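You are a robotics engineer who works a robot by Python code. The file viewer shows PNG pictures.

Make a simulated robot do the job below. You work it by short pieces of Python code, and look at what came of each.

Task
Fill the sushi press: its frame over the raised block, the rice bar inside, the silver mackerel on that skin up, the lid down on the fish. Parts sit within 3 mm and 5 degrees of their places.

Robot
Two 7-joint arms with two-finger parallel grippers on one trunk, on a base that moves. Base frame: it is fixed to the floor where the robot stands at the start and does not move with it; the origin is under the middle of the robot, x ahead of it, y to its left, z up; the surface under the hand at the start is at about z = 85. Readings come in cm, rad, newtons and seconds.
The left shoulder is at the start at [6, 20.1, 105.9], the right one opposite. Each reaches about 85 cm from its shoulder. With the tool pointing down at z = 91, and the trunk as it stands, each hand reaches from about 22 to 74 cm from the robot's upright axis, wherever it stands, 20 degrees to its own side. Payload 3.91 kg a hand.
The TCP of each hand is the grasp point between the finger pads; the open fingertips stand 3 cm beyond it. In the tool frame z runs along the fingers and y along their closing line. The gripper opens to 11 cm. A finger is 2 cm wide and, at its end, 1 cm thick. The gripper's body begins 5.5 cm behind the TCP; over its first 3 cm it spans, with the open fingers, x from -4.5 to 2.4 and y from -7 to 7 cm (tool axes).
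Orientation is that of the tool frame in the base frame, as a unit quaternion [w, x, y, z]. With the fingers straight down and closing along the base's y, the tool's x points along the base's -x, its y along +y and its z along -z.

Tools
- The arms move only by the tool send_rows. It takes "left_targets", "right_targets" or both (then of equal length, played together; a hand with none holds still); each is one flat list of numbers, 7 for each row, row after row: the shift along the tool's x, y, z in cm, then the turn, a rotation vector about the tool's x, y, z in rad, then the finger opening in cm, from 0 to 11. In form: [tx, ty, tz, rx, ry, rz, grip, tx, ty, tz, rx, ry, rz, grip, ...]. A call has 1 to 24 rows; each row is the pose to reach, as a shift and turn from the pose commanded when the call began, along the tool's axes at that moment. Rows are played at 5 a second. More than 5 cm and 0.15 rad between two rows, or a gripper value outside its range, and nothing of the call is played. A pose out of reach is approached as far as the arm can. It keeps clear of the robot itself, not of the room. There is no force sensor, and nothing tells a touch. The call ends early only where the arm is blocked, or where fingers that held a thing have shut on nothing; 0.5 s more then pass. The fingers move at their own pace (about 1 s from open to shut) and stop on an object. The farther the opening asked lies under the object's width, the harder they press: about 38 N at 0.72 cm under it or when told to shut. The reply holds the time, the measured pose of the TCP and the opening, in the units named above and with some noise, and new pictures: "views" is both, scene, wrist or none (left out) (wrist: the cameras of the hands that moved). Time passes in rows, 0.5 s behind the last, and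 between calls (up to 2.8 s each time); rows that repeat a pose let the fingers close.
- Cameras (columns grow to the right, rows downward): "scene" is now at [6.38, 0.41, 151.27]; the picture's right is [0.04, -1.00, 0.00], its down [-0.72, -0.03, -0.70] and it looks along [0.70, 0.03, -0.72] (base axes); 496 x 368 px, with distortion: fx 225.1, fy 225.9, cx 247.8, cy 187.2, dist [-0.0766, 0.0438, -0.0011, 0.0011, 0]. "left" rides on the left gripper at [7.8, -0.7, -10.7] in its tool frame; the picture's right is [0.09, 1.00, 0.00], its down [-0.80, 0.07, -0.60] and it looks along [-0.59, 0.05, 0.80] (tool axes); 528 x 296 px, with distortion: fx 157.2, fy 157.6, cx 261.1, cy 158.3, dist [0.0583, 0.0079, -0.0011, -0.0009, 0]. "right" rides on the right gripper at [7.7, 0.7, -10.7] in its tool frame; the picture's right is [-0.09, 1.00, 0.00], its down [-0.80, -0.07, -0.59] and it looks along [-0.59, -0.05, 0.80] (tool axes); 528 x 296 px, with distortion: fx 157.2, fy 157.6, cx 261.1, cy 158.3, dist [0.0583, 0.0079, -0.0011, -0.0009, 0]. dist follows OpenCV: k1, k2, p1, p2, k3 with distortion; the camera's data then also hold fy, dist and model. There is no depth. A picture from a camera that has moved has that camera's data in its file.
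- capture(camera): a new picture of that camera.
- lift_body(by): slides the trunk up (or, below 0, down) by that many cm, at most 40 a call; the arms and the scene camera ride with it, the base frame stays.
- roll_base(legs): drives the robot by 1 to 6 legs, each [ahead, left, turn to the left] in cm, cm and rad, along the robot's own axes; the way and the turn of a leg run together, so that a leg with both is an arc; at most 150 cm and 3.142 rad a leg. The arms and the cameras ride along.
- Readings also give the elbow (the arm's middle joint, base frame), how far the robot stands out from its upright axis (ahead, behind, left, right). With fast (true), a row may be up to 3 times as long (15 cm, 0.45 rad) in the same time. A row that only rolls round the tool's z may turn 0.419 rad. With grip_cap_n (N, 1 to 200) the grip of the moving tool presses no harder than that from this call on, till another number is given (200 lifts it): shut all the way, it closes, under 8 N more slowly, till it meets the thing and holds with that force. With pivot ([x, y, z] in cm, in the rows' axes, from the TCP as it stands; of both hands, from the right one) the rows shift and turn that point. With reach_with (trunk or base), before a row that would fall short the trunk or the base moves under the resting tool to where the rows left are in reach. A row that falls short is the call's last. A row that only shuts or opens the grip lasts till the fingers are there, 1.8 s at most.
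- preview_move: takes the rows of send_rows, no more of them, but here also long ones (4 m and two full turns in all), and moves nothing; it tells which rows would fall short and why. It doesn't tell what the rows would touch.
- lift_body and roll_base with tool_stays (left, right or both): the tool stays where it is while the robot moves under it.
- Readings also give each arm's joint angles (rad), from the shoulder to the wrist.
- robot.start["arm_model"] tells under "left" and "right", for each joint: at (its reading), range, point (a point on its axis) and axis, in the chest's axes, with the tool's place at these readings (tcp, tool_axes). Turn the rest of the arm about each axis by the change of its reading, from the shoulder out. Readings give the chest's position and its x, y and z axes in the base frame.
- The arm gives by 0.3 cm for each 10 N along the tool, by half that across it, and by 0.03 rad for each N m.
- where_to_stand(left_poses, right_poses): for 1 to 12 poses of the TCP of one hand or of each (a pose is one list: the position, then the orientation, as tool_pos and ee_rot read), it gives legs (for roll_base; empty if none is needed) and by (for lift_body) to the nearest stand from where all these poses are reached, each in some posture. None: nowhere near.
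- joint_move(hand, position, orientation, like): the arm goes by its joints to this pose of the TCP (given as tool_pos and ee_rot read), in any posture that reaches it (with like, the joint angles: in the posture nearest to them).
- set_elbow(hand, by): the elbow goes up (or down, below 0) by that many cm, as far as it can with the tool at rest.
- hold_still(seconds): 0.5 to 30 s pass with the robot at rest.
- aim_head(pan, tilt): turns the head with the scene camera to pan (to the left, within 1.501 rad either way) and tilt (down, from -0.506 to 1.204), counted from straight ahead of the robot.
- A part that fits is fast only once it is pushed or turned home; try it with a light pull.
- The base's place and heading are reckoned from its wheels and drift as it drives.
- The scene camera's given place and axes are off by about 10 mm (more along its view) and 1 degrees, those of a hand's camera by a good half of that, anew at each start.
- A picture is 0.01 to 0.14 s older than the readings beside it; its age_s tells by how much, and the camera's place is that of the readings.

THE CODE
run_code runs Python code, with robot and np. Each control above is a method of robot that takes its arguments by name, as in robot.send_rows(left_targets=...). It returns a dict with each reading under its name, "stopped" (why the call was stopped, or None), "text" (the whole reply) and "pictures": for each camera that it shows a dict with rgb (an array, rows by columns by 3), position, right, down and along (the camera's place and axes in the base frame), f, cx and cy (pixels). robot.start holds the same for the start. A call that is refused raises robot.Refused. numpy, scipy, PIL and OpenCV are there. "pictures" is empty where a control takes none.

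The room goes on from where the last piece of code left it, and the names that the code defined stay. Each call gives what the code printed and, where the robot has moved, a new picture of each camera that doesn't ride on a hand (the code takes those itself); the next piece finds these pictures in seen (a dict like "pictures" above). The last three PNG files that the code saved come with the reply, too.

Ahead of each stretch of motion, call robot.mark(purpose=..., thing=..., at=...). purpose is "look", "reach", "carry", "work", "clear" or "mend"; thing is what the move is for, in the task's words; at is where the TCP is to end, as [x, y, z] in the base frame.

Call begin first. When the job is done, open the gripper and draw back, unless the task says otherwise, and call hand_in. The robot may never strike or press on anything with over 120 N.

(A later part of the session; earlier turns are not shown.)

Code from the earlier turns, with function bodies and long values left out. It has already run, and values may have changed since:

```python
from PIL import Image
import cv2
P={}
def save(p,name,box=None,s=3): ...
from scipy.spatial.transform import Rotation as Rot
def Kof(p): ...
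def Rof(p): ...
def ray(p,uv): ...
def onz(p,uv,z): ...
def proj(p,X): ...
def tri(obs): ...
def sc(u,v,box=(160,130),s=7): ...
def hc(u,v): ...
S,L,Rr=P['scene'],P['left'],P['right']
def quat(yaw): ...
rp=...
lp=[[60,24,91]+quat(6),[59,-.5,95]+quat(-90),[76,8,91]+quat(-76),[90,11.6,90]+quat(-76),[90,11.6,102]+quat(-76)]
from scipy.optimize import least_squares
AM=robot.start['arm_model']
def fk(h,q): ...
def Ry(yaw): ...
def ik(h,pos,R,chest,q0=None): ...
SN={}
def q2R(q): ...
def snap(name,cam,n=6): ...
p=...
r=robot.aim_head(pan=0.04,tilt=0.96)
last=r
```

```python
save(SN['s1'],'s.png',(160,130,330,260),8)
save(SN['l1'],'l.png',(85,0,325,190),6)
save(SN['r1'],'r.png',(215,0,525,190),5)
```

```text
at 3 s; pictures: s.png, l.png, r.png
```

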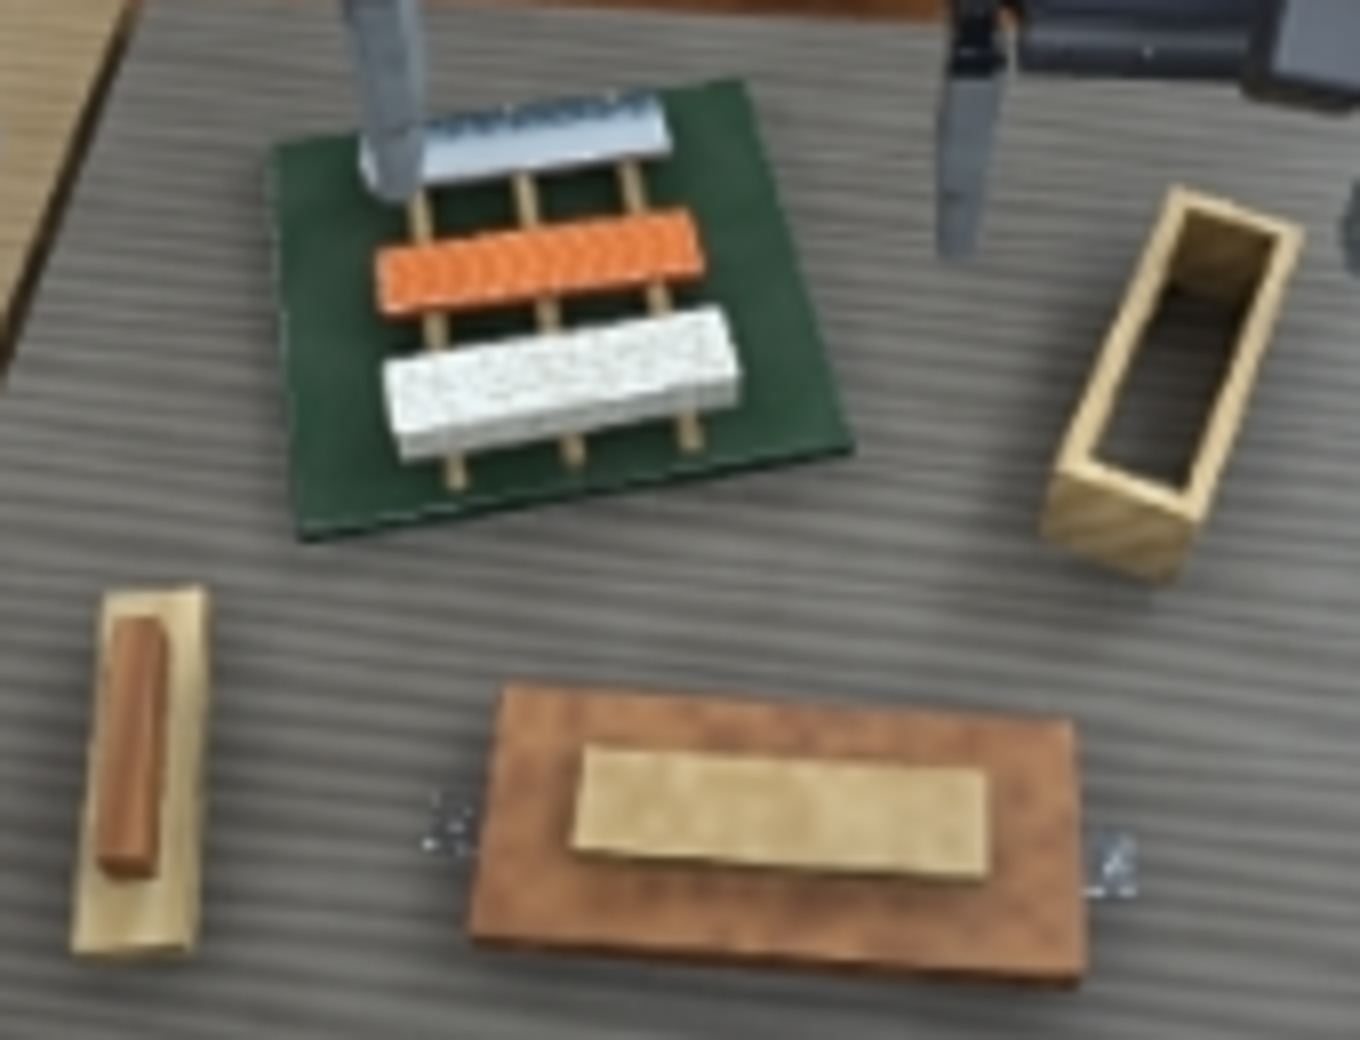

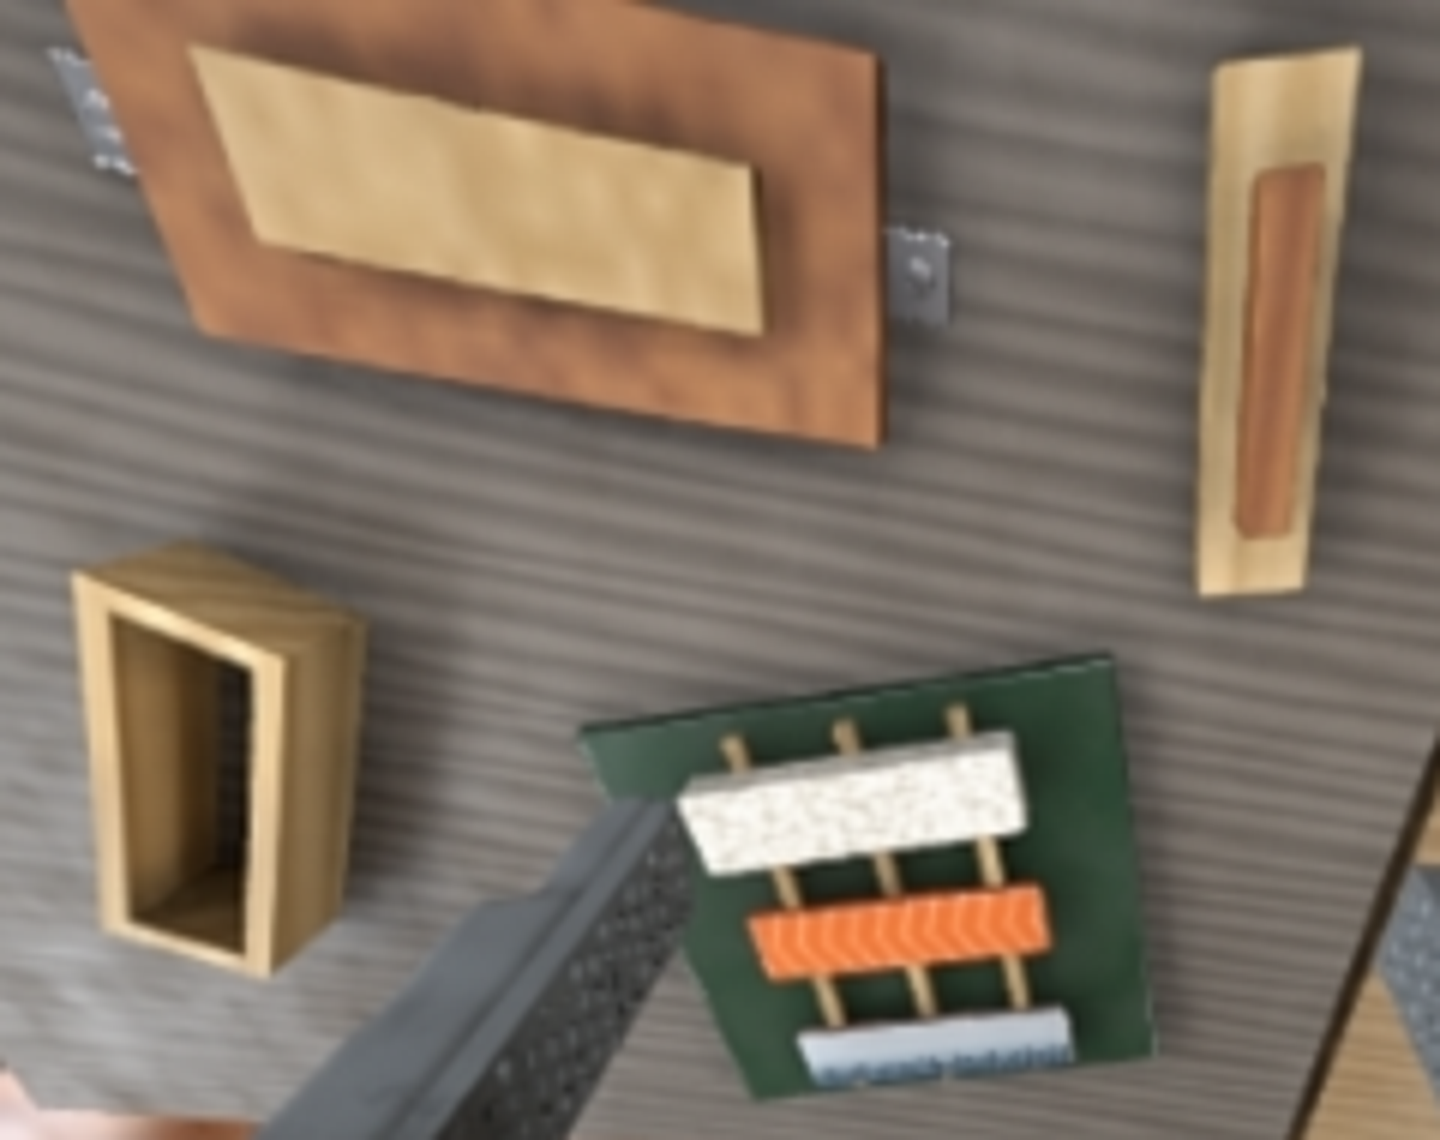

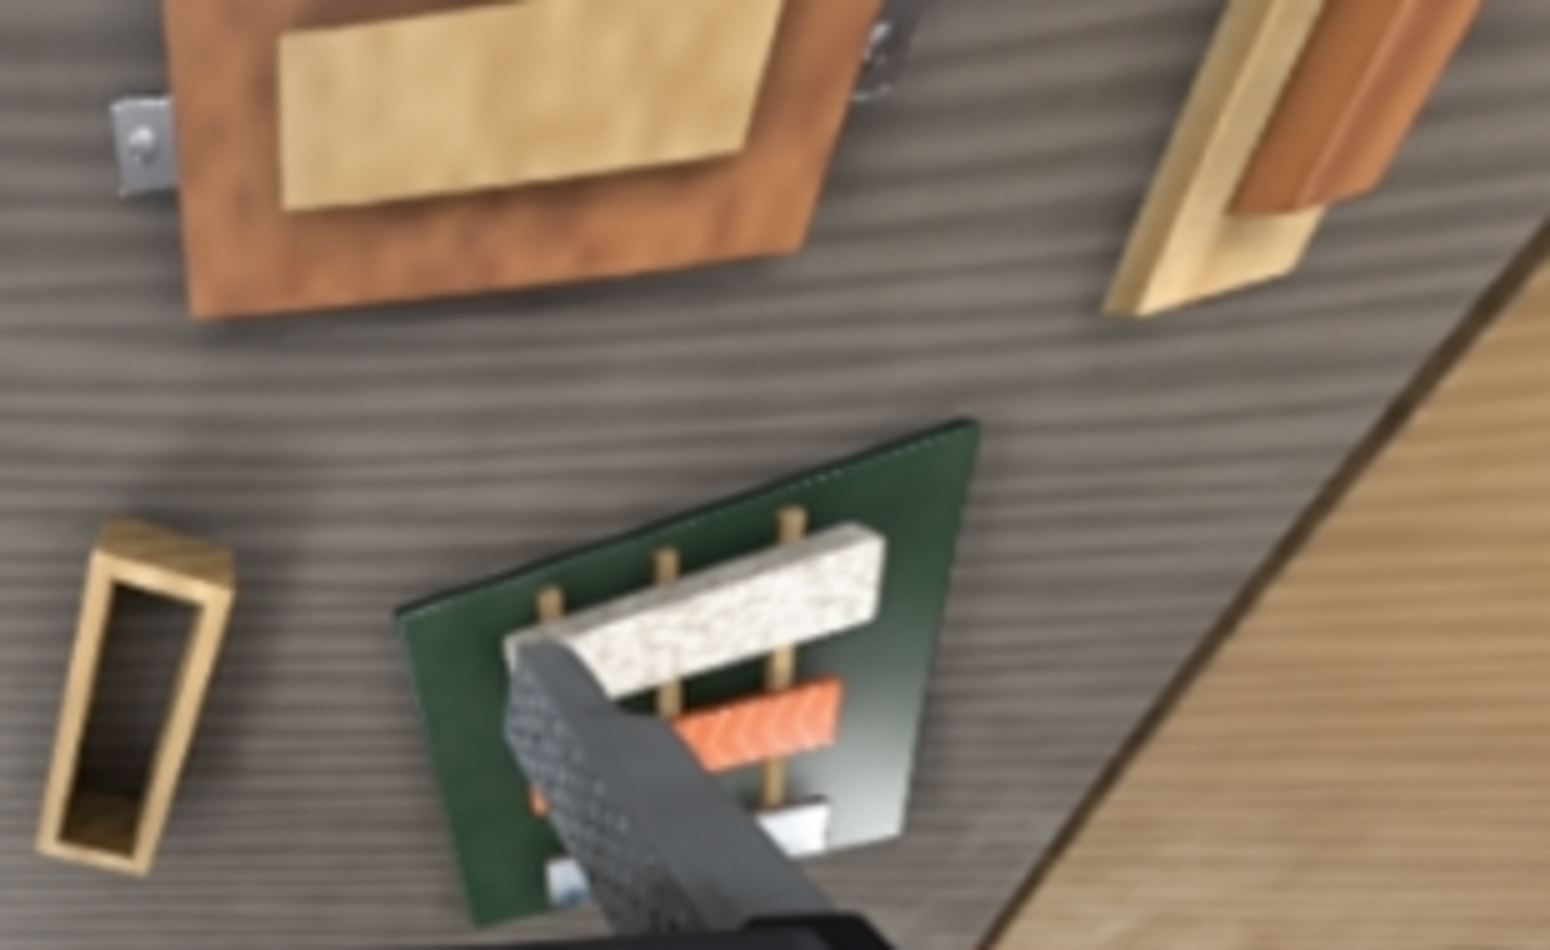

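```python
PAR={};PRI={}
def addp(k,v,sd,mean=None):
    PAR[k]=np.array(v,float);PRI[k]=(np.array(v if mean is None else mean,float),np.ones(len(v))*np.array(sd,float))
addp('cam_scene',[0]*6,[.8,.8,1.5,.017,.017,.017])
addp('cam_left',[0]*6,[.5,.5,.7,.01,.01,.01]);addp('cam_right',[0]*6,[.5,.5,.7,.01,.01,.01])
addp('stand0',[0,0,0],[.6,.4,.006])
def addview(n): addp('v_'+n,[0]*6,[.07,.07,.07,.0015,.0015,.0015])
for n in SN: addview(n)
addp('zt',[85],[1.5])
addp('board_p',[59,0,90],[5,5,20]);addp('board_d',[22,10,1.5],[5,5,1]);addp('block_d',[15,4,1],[3,2,.7])
addp('frame_p',[79,-16,-18],[5,5,20]);addp('frame_d',[17,6,5,.8],[3,2,2,.5])
addp('lid_p',[60,24,5],[5,5,20]);addp('lid_d',[15,4,1],[3,2,1]);addp('handle_d',[10,2,3],[3,2,2])
addp('mat_p',[83,10,102],[5,5,20]);addp('mat_d',[23,22,.5],[5,5,.4]);addp('zr',[1.5],[1])
addp('rice_p',[76,8,102],[5,5,20]);addp('rice_d',[15,4,2],[3,2,1])
addp('sal_p',[83,10,102],[5,5,20]);addp('mack_p',[90,11,102],[5,5,20]);addp('fish_d',[15,4,1],[3,2,1])
def Rz(a):
    c,s=np.cos(a),np.sin(a);return np.array([[c,-s,0],[s,c,0],[0,0,1.]])
def rv(v): return cv2.Rodrigues(np.array(v,float))[0]
def campose(n,X):
    p=SN[n]
    if 'R0' not in p: p['R0']=Rof(p)
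    R=p['R0'];t=p['position'];v=X['v_'+n]
    t=t+v[:3];R=rv(v[3:])@R
    e=X['cam_'+p['cam']];t=t+R@e[:3];R=R@rv(e[3:])
    if n in('s0','l0','r0'):
        s=X['stand0'];Q=Rz(s[2]);t=Q@t+[s[0],s[1],0];R=Q@R
    return R,t
def pj(n,X,W,cp=None):
    R,t=cp or campose(n,X);p=SN[n];c=(W-t)@R;x=c[:,0]/c[:,2];y=c[:,1]/c[:,2];k1,k2,p1,p2,_=p['dist'];r2=x*x+y*y;g=1+k1*r2+k2*r2*r2
    return np.c_[p['f']*(x*g+2*p1*x*y+p2*(r2+2*x*x))+p['cx'],p['fy']*(y*g+p1*(r2+2*y*y)+2*p2*x*y)+p['cy']]
def box(o,X,n=None):
    zt=X['zt'][0]
    def mk(p,z0,d): return Rz(np.radians(p[2])),np.array([p[0],p[1],z0]),np.array(d[:3])
    if o=='board': return mk(X['board_p'],zt,X['board_d'])
    if o=='block': return mk(X['board_p'],zt+X['board_d'][2],X['block_d'])
    if o=='frame': return mk(X['frame_p'],zt,X['frame_d'])
    if o=='hole': d=X['frame_d'];return mk(X['frame_p'],zt,[d[0]-2*d[3],d[1]-2*d[3],d[2]])
    if o=='lid': return mk(X['lid_p'],zt,X['lid_d'])
    if o=='handle': return mk(X['lid_p'],zt+X['lid_d'][2],X['handle_d'])
    if o=='mat': return mk(X['mat_p'],zt,X['mat_d'])
    if o=='rice': return mk(X['rice_p'],zt+X['zr'][0],X['rice_d'])
    if o in('sal','mack'): return mk(X[o+'_p'],zt+X['zr'][0],X['fish_d'])
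def wp(o,X,loc,n=None):
    R,t,d=box(o,X,n);return (np.array(loc,float).reshape(-1,3)*d*[.5,.5,1])@R.T+t
OBS=[]
def ob(n,org,s,o,lst,sd=.5):
    OBS.append((n,o,np.array([l[:3] for l in lst],float),np.array([sc(l[3],l[4],org,s) for l in lst]),sd))
a=('s1',(160,130),8)
ob(*a,'board',[(1,-1,1,502,682),(-1,-1,1,1075,719),(-1,1,1,1086,974),(1,1,1,469,935)])
ob(*a,'block',[(1,-1,1,584,744),(-1,-1,1,988,769),(-1,1,1,989,876),(1,1,1,572,849)])
ob(*a,'frame',[(1,1,1,1173,184),(1,-1,1,1304,226),(-1,-1,1,1203,520),(-1,1,1,1056,467),(-1,1,0,1039,535),(-1,-1,0,1172,587)])
ob(*a,'hole',[(1,1,1,1186,204),(1,-1,1,1279,235),(-1,-1,1,1183,494),(-1,1,1,1089,458)])
ob(*a,'lid',[(1,1,1,104,592),(1,-1,1,206,585),(-1,-1,1,190,946),(-1,1,1,71,950)])
ob(*a,'handle',[(1,1,1,113,617),(-1,1,1,96,860),(-1,-1,1,150,858)],1)
ob(*a,'mat',[(1,-1,1,268,146),(-1,-1,1,744,78),(-1,1,1,855,446),(1,1,1,298,535)])
ob(*a,'rice',[(1,-1,1,383,360),(-1,-1,1,721,307),(-1,1,1,740,375),(1,1,1,394,432),(1,1,0,402,461),(-1,1,0,737,403)])
ob(*a,'sal',[(1,-1,1,376,250),(-1,-1,1,690,207),(-1,1,0,705,273),(1,1,0,385,317)])
ob(*a,'mack',[(-1,-1,1,658,92),(-1,1,0,671,155)])
a=('l1',(85,0),6)
ob(*a,'board',[(1,-1,1,878,449),(-1,-1,1,200,331),(1,1,1,877,54)])
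ob(*a,'block',[(1,-1,1,762,336),(-1,-1,1,258,238),(-1,1,1,188,44),(1,1,1,751,167)])
ob(*a,'frame',[(1,1,1,271,979),(1,-1,1,105,930),(-1,-1,1,73,572),(-1,1,1,285,657),(-1,1,0,368,621),(-1,-1,0,190,539),(1,1,0,342,918)])
ob(*a,'hole',[(1,1,1,245,954),(1,-1,1,129,919),(-1,-1,1,108,608),(-1,1,1,254,670)])
ob(*a,'lid',[(1,1,1,1304,589),(1,-1,1,1200,597),(-1,-1,1,1217,65),(-1,1,1,1362,45)])
ob(*a,'handle',[(1,1,1,1291,535),(-1,1,1,1328,163),(-1,-1,1,1262,170)],1)
ob(*a,'mat',[(1,-1,1,1156,1056),(-1,-1,1,753,1103),(-1,1,1,579,731),(1,1,1,1114,657)])
ob(*a,'rice',[(1,-1,1,1027,829),(-1,-1,1,711,875),(-1,1,1,677,797),(1,1,1,1013,745)])
ob(*a,'sal',[(1,-1,1,1051,947),(-1,-1,1,772,980),(-1,1,1,749,921)])
ob(*a,'mack',[(-1,1,1,798,1037),(-1,-1,1,816,1087),(1,-1,1,1075,1062)],1)
a=('r1',(215,0),5)
ob(*a,'board',[(1,-1,1,803,249),(-1,-1,1,192,321)])
ob(*a,'block',[(1,-1,1,744,149),(-1,-1,1,284,211),(-1,1,1,279,37)])
ob(*a,'frame',[(1,1,1,146,877),(1,-1,1,36,851),(-1,-1,1,93,552),(-1,1,1,235,590),(-1,1,0,232,552),(-1,-1,0,108,517)])
ob(*a,'hole',[(1,1,1,134,857),(1,-1,1,58,840),(-1,-1,1,114,580),(-1,1,1,203,604)])
ob(*a,'lid',[(1,1,1,1294,270),(1,-1,1,1141,317),(1,-1,0,1103,311)])
ob(*a,'handle',[(1,1,1,1377,188),(1,-1,0,1226,212)],1)
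ob(*a,'mat',[(1,-1,1,901,833),(-1,-1,1,476,928),(-1,1,1,394,616),(1,1,1,981,422)])
ob(*a,'rice',[(1,-1,1,876,619),(1,1,1,885,538),(1,1,0,856,521),(-1,1,0,505,638)])
a=('s0',(160,130),7)
ob(*a,'board',[(1,-1,1,497,489),(-1,-1,1,911,514),(-1,1,1,919,672),(1,1,1,470,645),(1,1,0,472,661),(-1,1,0,916,689)],.7)
ob(*a,'block',[(1,-1,1,553,523),(-1,1,1,847,604),(1,1,1,546,588)],.7)
ob(*a,'mat',[(-1,1,1,748,350),(-1,-1,1,667,123)],.7)
ob(*a,'lid',[(1,1,1,203,433),(1,-1,1,280,428),(-1,1,1,181,655)],.7)
ob(*a,'mack',[(1,-1,1,392,155),(-1,-1,1,608,131),(1,1,0,397,190),(-1,1,0,615,165)],.7)
a=('r0',(230,90),6)
ob(*a,'board',[(-1,-1,1,204,438),(-1,1,1,190,247),(1,1,1,743,206)],.7)
ob(*a,'block',[(-1,-1,1,280,400),(-1,1,1,276,319)],.7)
ob(*a,'lid',[(-1,1,1,1174,119),(1,-1,1,950,453)],.7)
a=('l0',(130,110),7)
ob(*a,'board',[(1,-1,1,723,367),(-1,1,1,119,96),(1,1,1,725,160)],.7)
ob(*a,'block',[(1,-1,1,632,320),(-1,1,1,228,194),(1,1,1,631,234)],.7)
ob(*a,'mat',[(-1,1,1,458,527),(1,1,1,922,476)],.7)
ob(*a,'lid',[(1,1,1,1078,445),(1,-1,1,988,449),(-1,1,1,1093,157)],.7)
EDG={};EXTRA=[]
def resid(X,split=False):
    out=[];cp={}
    def C(n):
        if n not in cp: cp[n]=campose(n,X)
        return cp[n]
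    for n,o,loc,uv,sd in OBS: out.append(((n,o,'pt'),((pj(n,X,wp(o,X,loc,n),C(n))-uv)/sd).ravel()))
    for (n,o),(loc,uv,nr,sd) in EDG.items(): out.append(((n,o,'e'),((pj(n,X,wp(o,X,loc,n),C(n))-uv)*nr).sum(1)/sd))
    for f in EXTRA: out.append((('x',f.__name__,''),np.atleast_1d(f(X))))
    if split: return out
    return np.concatenate([r for _,r in out])
def solve(keys=None,show=True):
    keys=keys or list(PAR);idx=np.cumsum([0]+[len(PAR[k]) for k in keys])
    def un(x):
        X=dict(PAR);X.update({k:x[idx[i]:idx[i+1]] for i,k in enumerate(keys)});return X
    m=np.concatenate([PRI[k][0] for k in keys]);sd=np.concatenate([PRI[k][1] for k in keys])
    def f(x):
        r=resid(un(x));r=np.sign(r)*np.sqrt(2*4*(np.sqrt(1+r*r/4)-1))
        return np.r_[r,(x-m)/sd]
    s=least_squares(f,np.concatenate([PAR[k] for k in keys]),x_scale=sd,method='trf',max_nfev=25,diff_step=None)
    PAR.update(un(s.x));cov=np.linalg.inv(s.jac.T@s.jac);e=np.sqrt(np.diag(cov))
    if show:
        print('cost',s.cost,len(s.fun))
        for i,k in enumerate(keys):
            if not k.startswith('v_') and (show is True or any(k.startswith(z) for z in show)): print(k,PAR[k],'+-',e[idx[i]:idx[i+1]])
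import time;t0=time.time();solve();print(time.time()-t0)
```

```text
cost 33.233656893844625 393
cam_scene [-0.956 -1.001  1.495 -0.001 -0.006 -0.008] +- [0.436 0.426 0.614 0.005 0.005 0.005]
cam_left [-0.21  -0.449  0.3    0.01   0.    -0.007] +- [0.377 0.344 0.441 0.004 0.005 0.005]
cam_right [-0.236 -0.03  -0.387  0.008 -0.006  0.006] +- [0.374 0.344 0.449 0.005 0.005 0.005]
stand0 [-0.214 -0.089 -0.   ] +- [0.321 0.202 0.003]
zt [85.234] +- [0.695]
board_p [57.92  -0.155 88.662] +- [0.388 0.346 0.344]
board_d [22.065  9.971  1.841] +- [0.304 0.148 0.123]
block_d [14.939  4.046  1.23 ] +- [0.209 0.07  0.099]
frame_p [ 78.815 -16.572 -21.936] +- [0.537 0.466 0.369]
frame_d [16.786  6.004  5.05   0.946] +- [0.25  0.096 0.11  0.036]
lid_p [59.462 24.308  8.687] +- [0.41  0.449 0.416]
lid_d [14.991  4.127  1.448] +- [0.219 0.08  0.107]
handle_d [9.956 1.785 2.119] +- [0.185 0.151 0.158]
mat_p [ 84.219  11.446 103.848] +- [0.59  0.405 0.368]
mat_d [23.94  23.003  0.7  ] +- [0.344 0.349 0.14 ]
zr [1.877] +- [0.164]
rice_p [ 77.055   9.672 104.74 ] +- [0.507 0.377 0.467]
rice_d [14.628  3.853  1.939] +- [0.219 0.106 0.134]
sal_p [ 84.406  11.445 103.306] +- [0.601 0.406 0.725]
mack_p [ 91.787  13.351 103.11 ] +- [0.711 0.444 1.262]
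fish_d [14.49   3.644  0.422] +- [0.235 0.195 0.225]
1.8507986068725586
at 3 s; pictures: none, as the robot has not moved
```

```python
CMD={'right':[np.array([67.55,-9.88,111.62]),q2R([-0.0015,0.001,1,0]).as_matrix(),11.],'left':[np.array([64.92,17.72,115.98]),q2R([-0.0013,0.0007,1,0.001]).as_matrix(),11.]}
LOG=[]
def rows_for(h,poses):
    p0,R0,_=CMD[h];out=[]
    for p,R,g in poses: out+=list(R0.T@(np.array(p)-p0))+list(Rot.from_matrix(R0.T@R).as_rotvec())+[float(g)]
    return [float(x) for x in out]
def ease(n):
    t=np.arange(1,n+1)/n;return 0.35*t+0.65*(3*t*t-2*t**3)
def path(h,p1,R1=None,g=None,n=8,via=(),rwin=(0,1),start=None):
    p0,R0,g0=start or CMD[h];R1=R0 if R1 is None else R1;g=g0 if g is None else g
    cp=np.array([p0,*via,p1],float);w=Rot.from_matrix(R1@R0.T).as_rotvec();out=[]
    for s in ease(n):
        c=cp.copy()
        while len(c)>1: c=c[:-1]*(1-s)+c[1:]*s
        a=np.clip((s-rwin[0])/(rwin[1]-rwin[0]),0,1)
        out.append((c[0],rv(w*a)@R0,g0+(g-g0)*s))
    return out
def chk(h,poses):
    ps=[CMD[h]]+list(poses)
    return max(np.linalg.norm(a[0]-b[0]) for a,b in zip(ps,ps[1:])),max(Rot.from_matrix(a[1].T@b[1]).magnitude() for a,b in zip(ps,ps[1:]))
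def play(d,**kw):
    global last
    r=robot.send_rows(**{h+'_targets':rows_for(h,ps) for h,ps in d.items()},**kw);last=r
    for h,ps in d.items():
        CMD[h]=[np.array(ps[-1][0]),ps[-1][1],ps[-1][2]]
        e=np.array(r[h+'_tool_pos'])-CMD[h][0];er=Rot.from_matrix(q2R(r[h+'_ee_rot']).as_matrix()@CMD[h][1].T).as_rotvec()
        LOG.append((h,CMD[h][0].copy(),e,er))
        print(h,'cmd',CMD[h][0],'err',e,'rot err',er.round(4)*1000,'gap',r[h+'_finger_gap'],'q',r[h+'_joint angles'])
    print('stopped',r['stopped'],'t',r['time_s'],'chest',r['chest position'],'base',r['robot x, y, heading'])
    if r['stopped']: print(r['text'])
    return r
def look(tag,cams):
    for c in cams:
        n=c[0]+tag;snap(n,c);addview(n);SN[n]['cmd']={h:[np.array(x) for x in v] for h,v in CMD.items()};SN[n]['read']={k:v for k,v in last.items() if k!='pictures'}
for n in('s1','l1','r1'): SN[n]['cmd']={h:[np.array(x) for x in v] for h,v in CMD.items()};SN[n]['read']={k:v for k,v in last.items() if k!='pictures'}
tgt=[78.8,-16.55,96.0]
ps=path('right',tgt,Ry(-21.9),8.5,n=9,via=[[77,-15.5,107]])
print(chk('right',ps));print(robot.preview_move(right_targets=rows_for('right',ps))['text'])
robot.mark(purpose='reach',thing='frame of the sushi press',at=tgt)
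play({'right':ps})
look('2',['scene','left','right'])
save(SN['r2'],'r.png',(130,0,400,230),5);save(SN['l2'],'l.png',(0,0,260,230),5);save(SN['s2'],'s.png',(240,90,380,230),8)
```

```text
(np.float64(2.9901916825930175), 0.055810084315338036)
every row is in reach
right cmd [ 78.8  -16.55  96.  ] err [-0.04  0.11 -0.16] rot err [ 3.5 -2.7  1.9] gap 8.68 q [0.098, 0.759, 0.391, 1.398, -0.663, 1.185, 0.888]
stopped None t 5.6 chest [24.3, 0.02, 105.84] base [23.82, 0.01, -0.002]
at 6 s; pictures: scene, r.png, l.png, s.png
```

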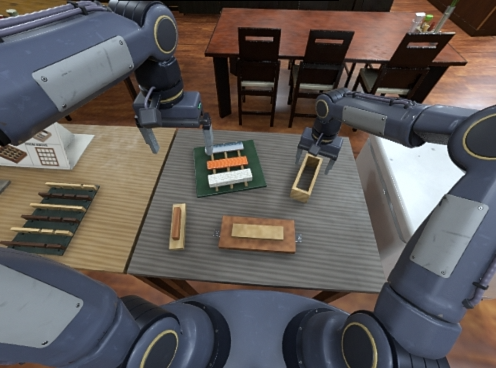

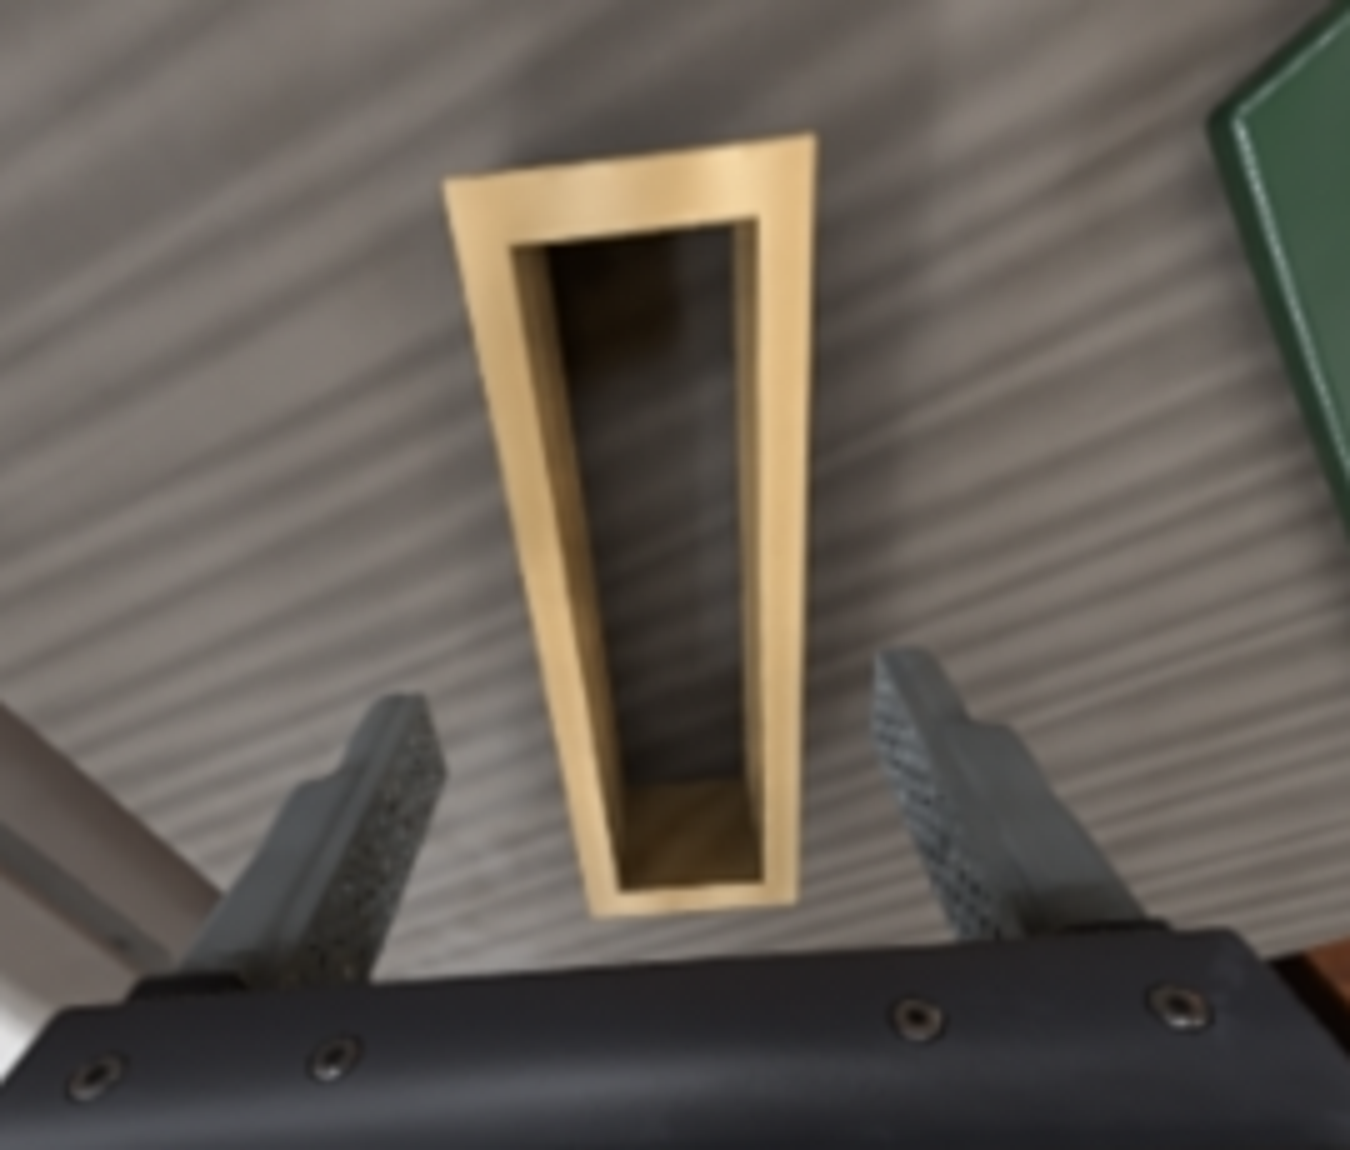

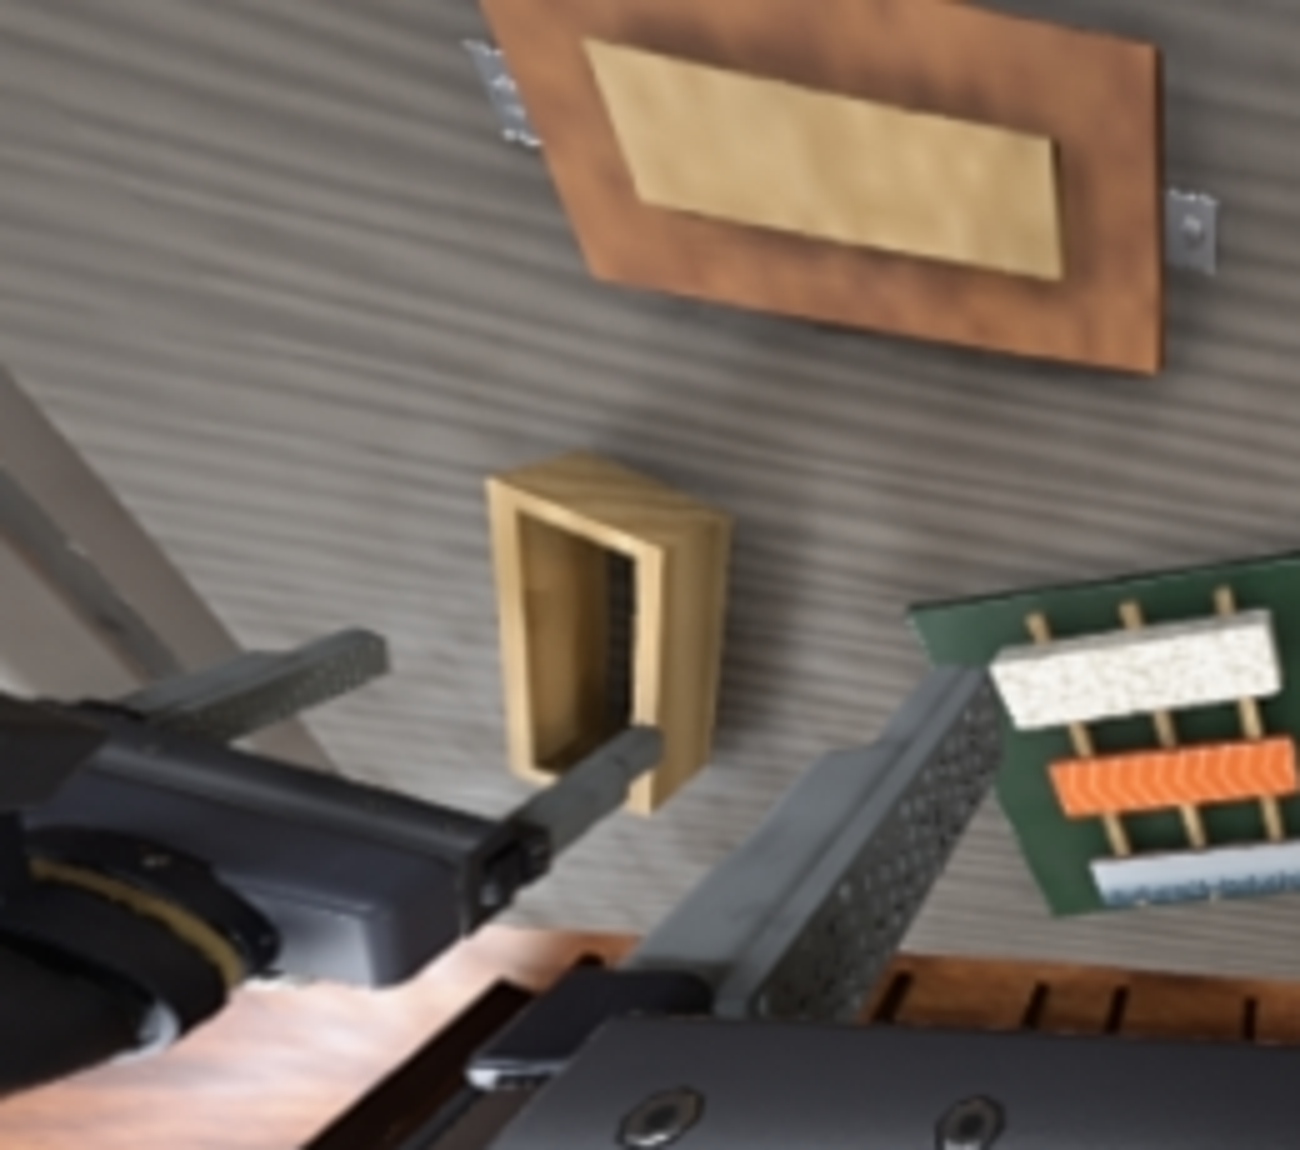

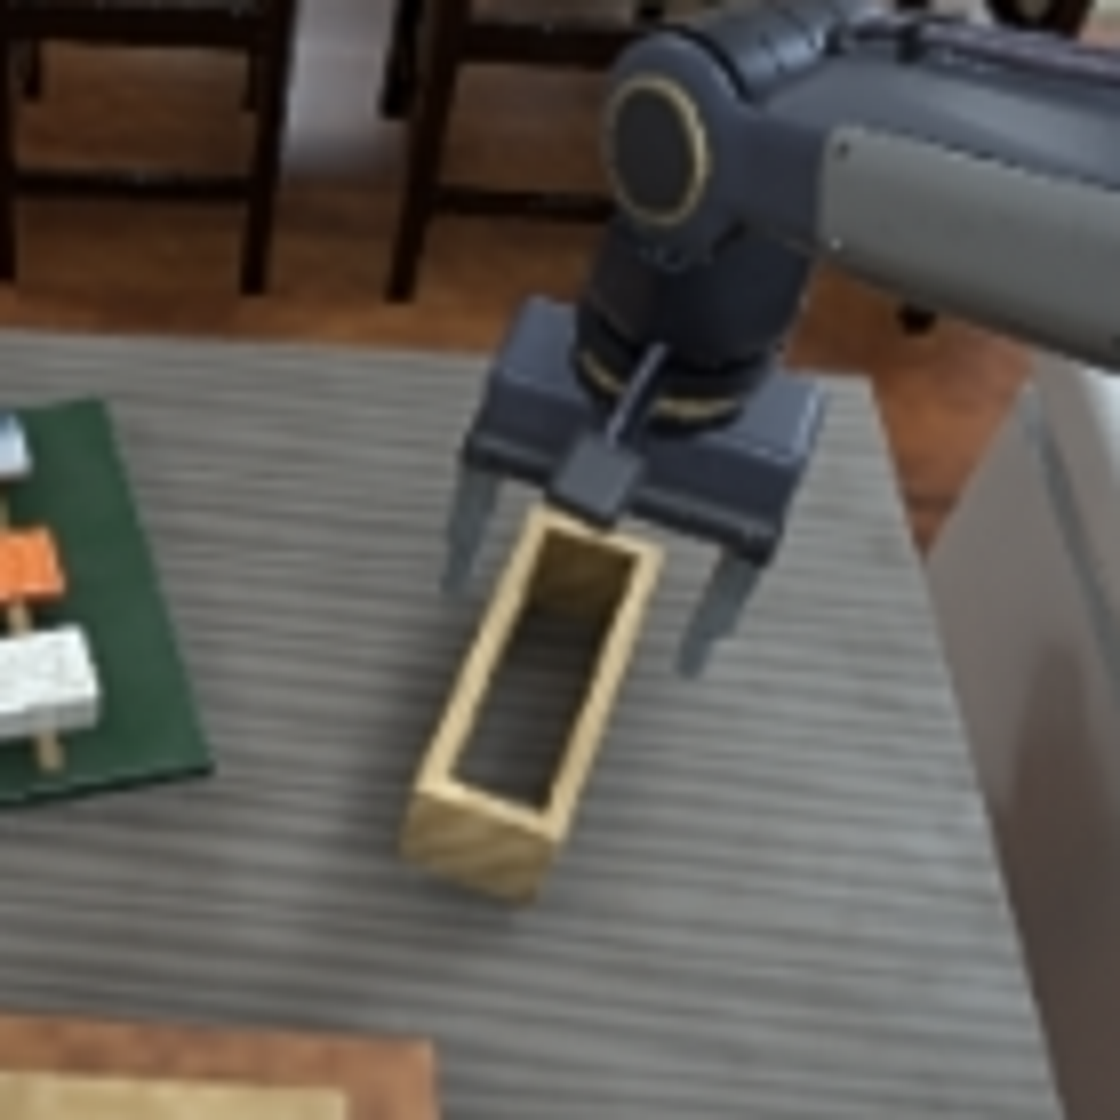

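```python
save(SN['l1'],'l.png',(110,120,400,255),5)
save(SN['r1'],'r.png',(110,110,400,245),5)
im=Image.new('RGB',(1440,720))
for i,b in enumerate([(190,125,235,170),(290,118,335,163)]): im.paste(Image.fromarray(np.clip(SN['r2']['avg']*1.6,0,255).astype(np.uint8)).crop(b).resize((720,720),Image.BICUBIC),(720*i,0))
im.save('f.png')
```

```text
at 6 s; pictures: l.png, r.png, f.png
```

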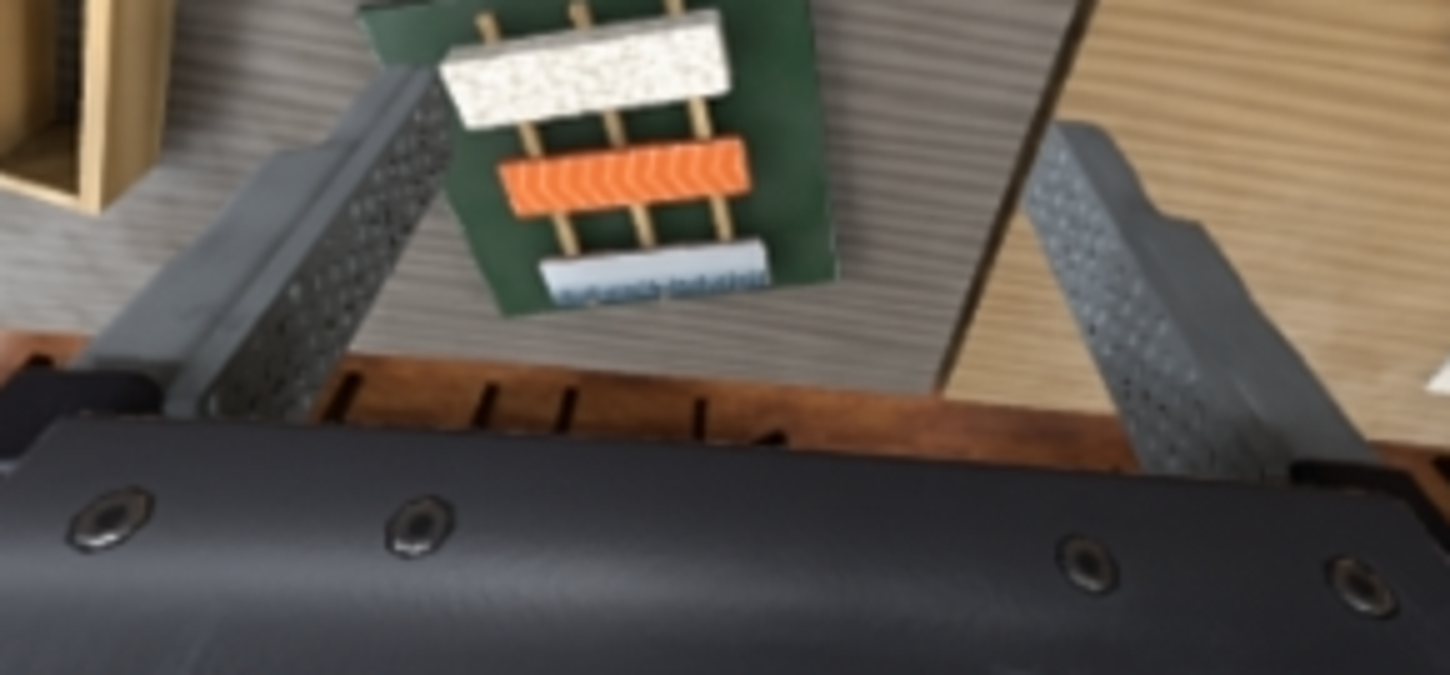

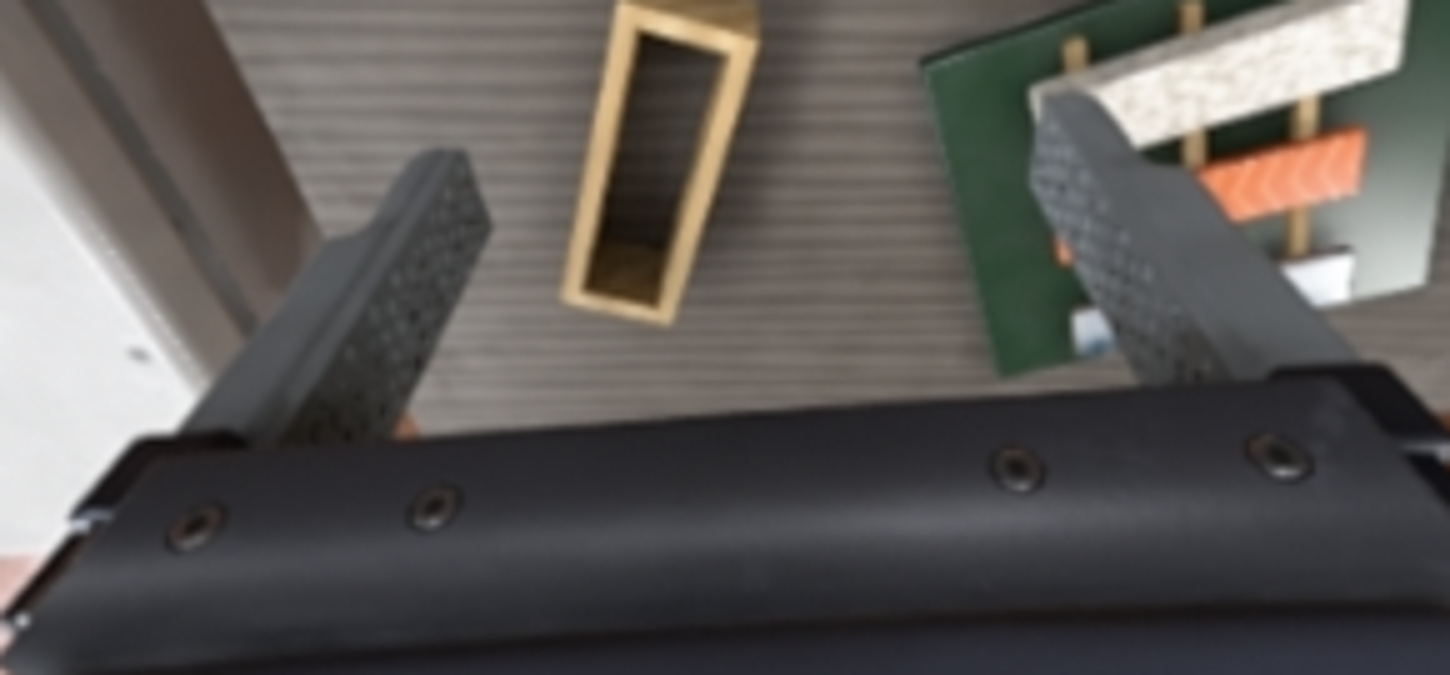

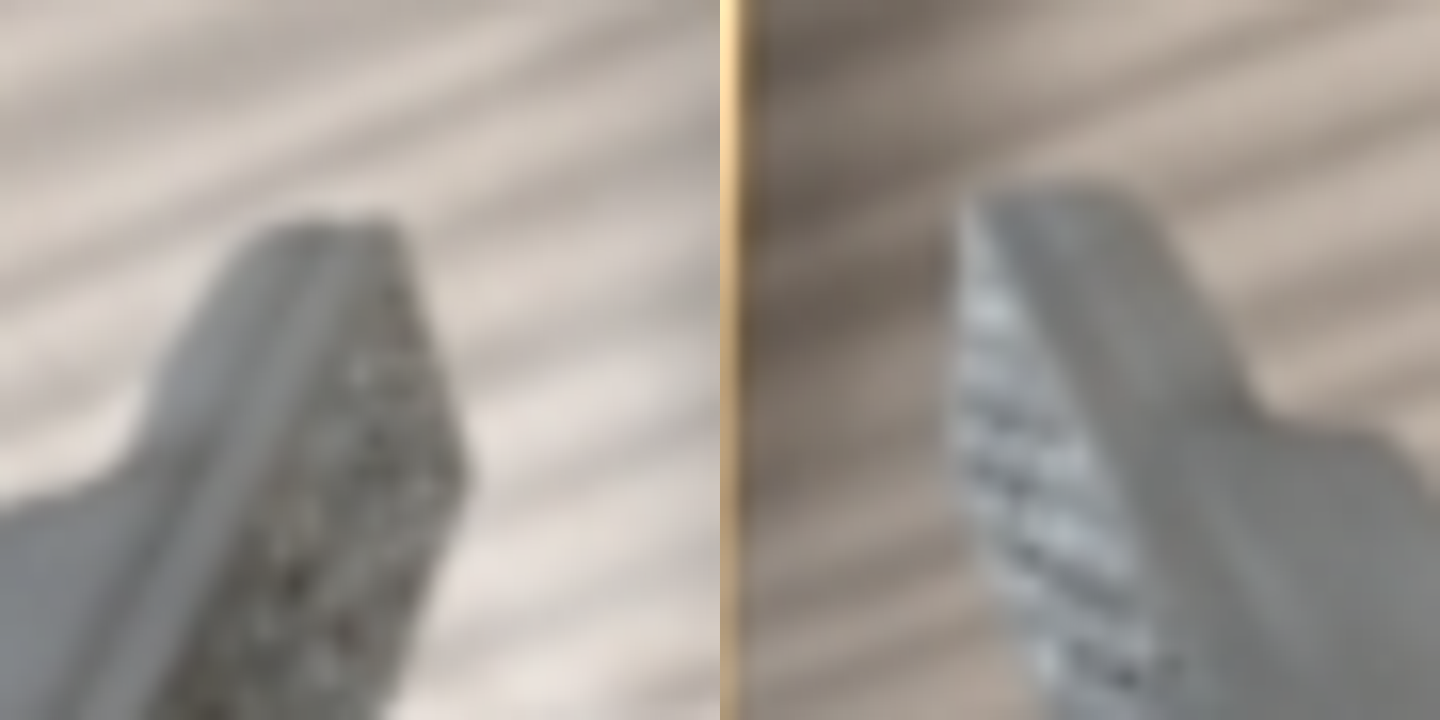

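```python
for n in('s0','l0','r0'): SN[n]['read']={k:v for k,v in robot.start.items() if k!='pictures'}
for n,p in SN.items():
    h=p['cam']
    if h=='scene': print(n,p['position'],p['along']);continue
    rd=p['read'];R=q2R(rd[h+'_ee_rot']).as_matrix();t=np.array(rd[h+'_tool_pos'])
    pf,Rf,_=fk(h,rd[h+'_joint angles']);Rc=np.array(rd['chest axes']).T
    print(n,p['position'],R.T@(p['position']-t),Rot.from_matrix(R.T@Rof(p)).as_rotvec()*1000,'fk',(Rc@Rf).T@(p['position']-(Rc@pf+rd['chest position'])))
```

```text
s0 [  6.38   0.41 151.27] [ 0.698  0.03  -0.716]
l0 [ 33.12  17.21 126.82] [  7.752  -0.498 -10.876] [-514.616 -471.827 1427.435] fk [  7.643  -0.641 -10.803]
r0 [ 35.79  -8.95 122.46] [  7.813   0.864 -10.854] [-482.793 -528.01  1596.082] fk [  7.527   0.85  -10.831]
s1 [ 29.31   0.33 149.85] [ 0.571  0.022 -0.821]
l1 [ 57.1   17.08 126.81] [  7.78   -0.584 -10.756] [-512.625 -471.659 1426.385] fk [  7.708  -0.658 -10.709]
r1 [ 59.63  -9.15 122.33] [  7.924   0.714 -10.688] [-484.564 -527.179 1598.367] fk [  7.753   0.818 -10.704]
s2 [ 29.35   0.32 149.84] [ 0.571  0.022 -0.821]
l2 [ 57.08  17.07 126.82] [  7.78   -0.584 -10.746] [-512.865 -471.819 1426.318] fk [  7.73   -0.671 -10.687]
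r2 [ 71.74 -12.96 106.76] [  7.797   0.673 -10.927] [-481.418 -529.201 1597.859] fk [  7.79    0.841 -10.721]
at 6 s; pictures: none, as the robot has not moved
```

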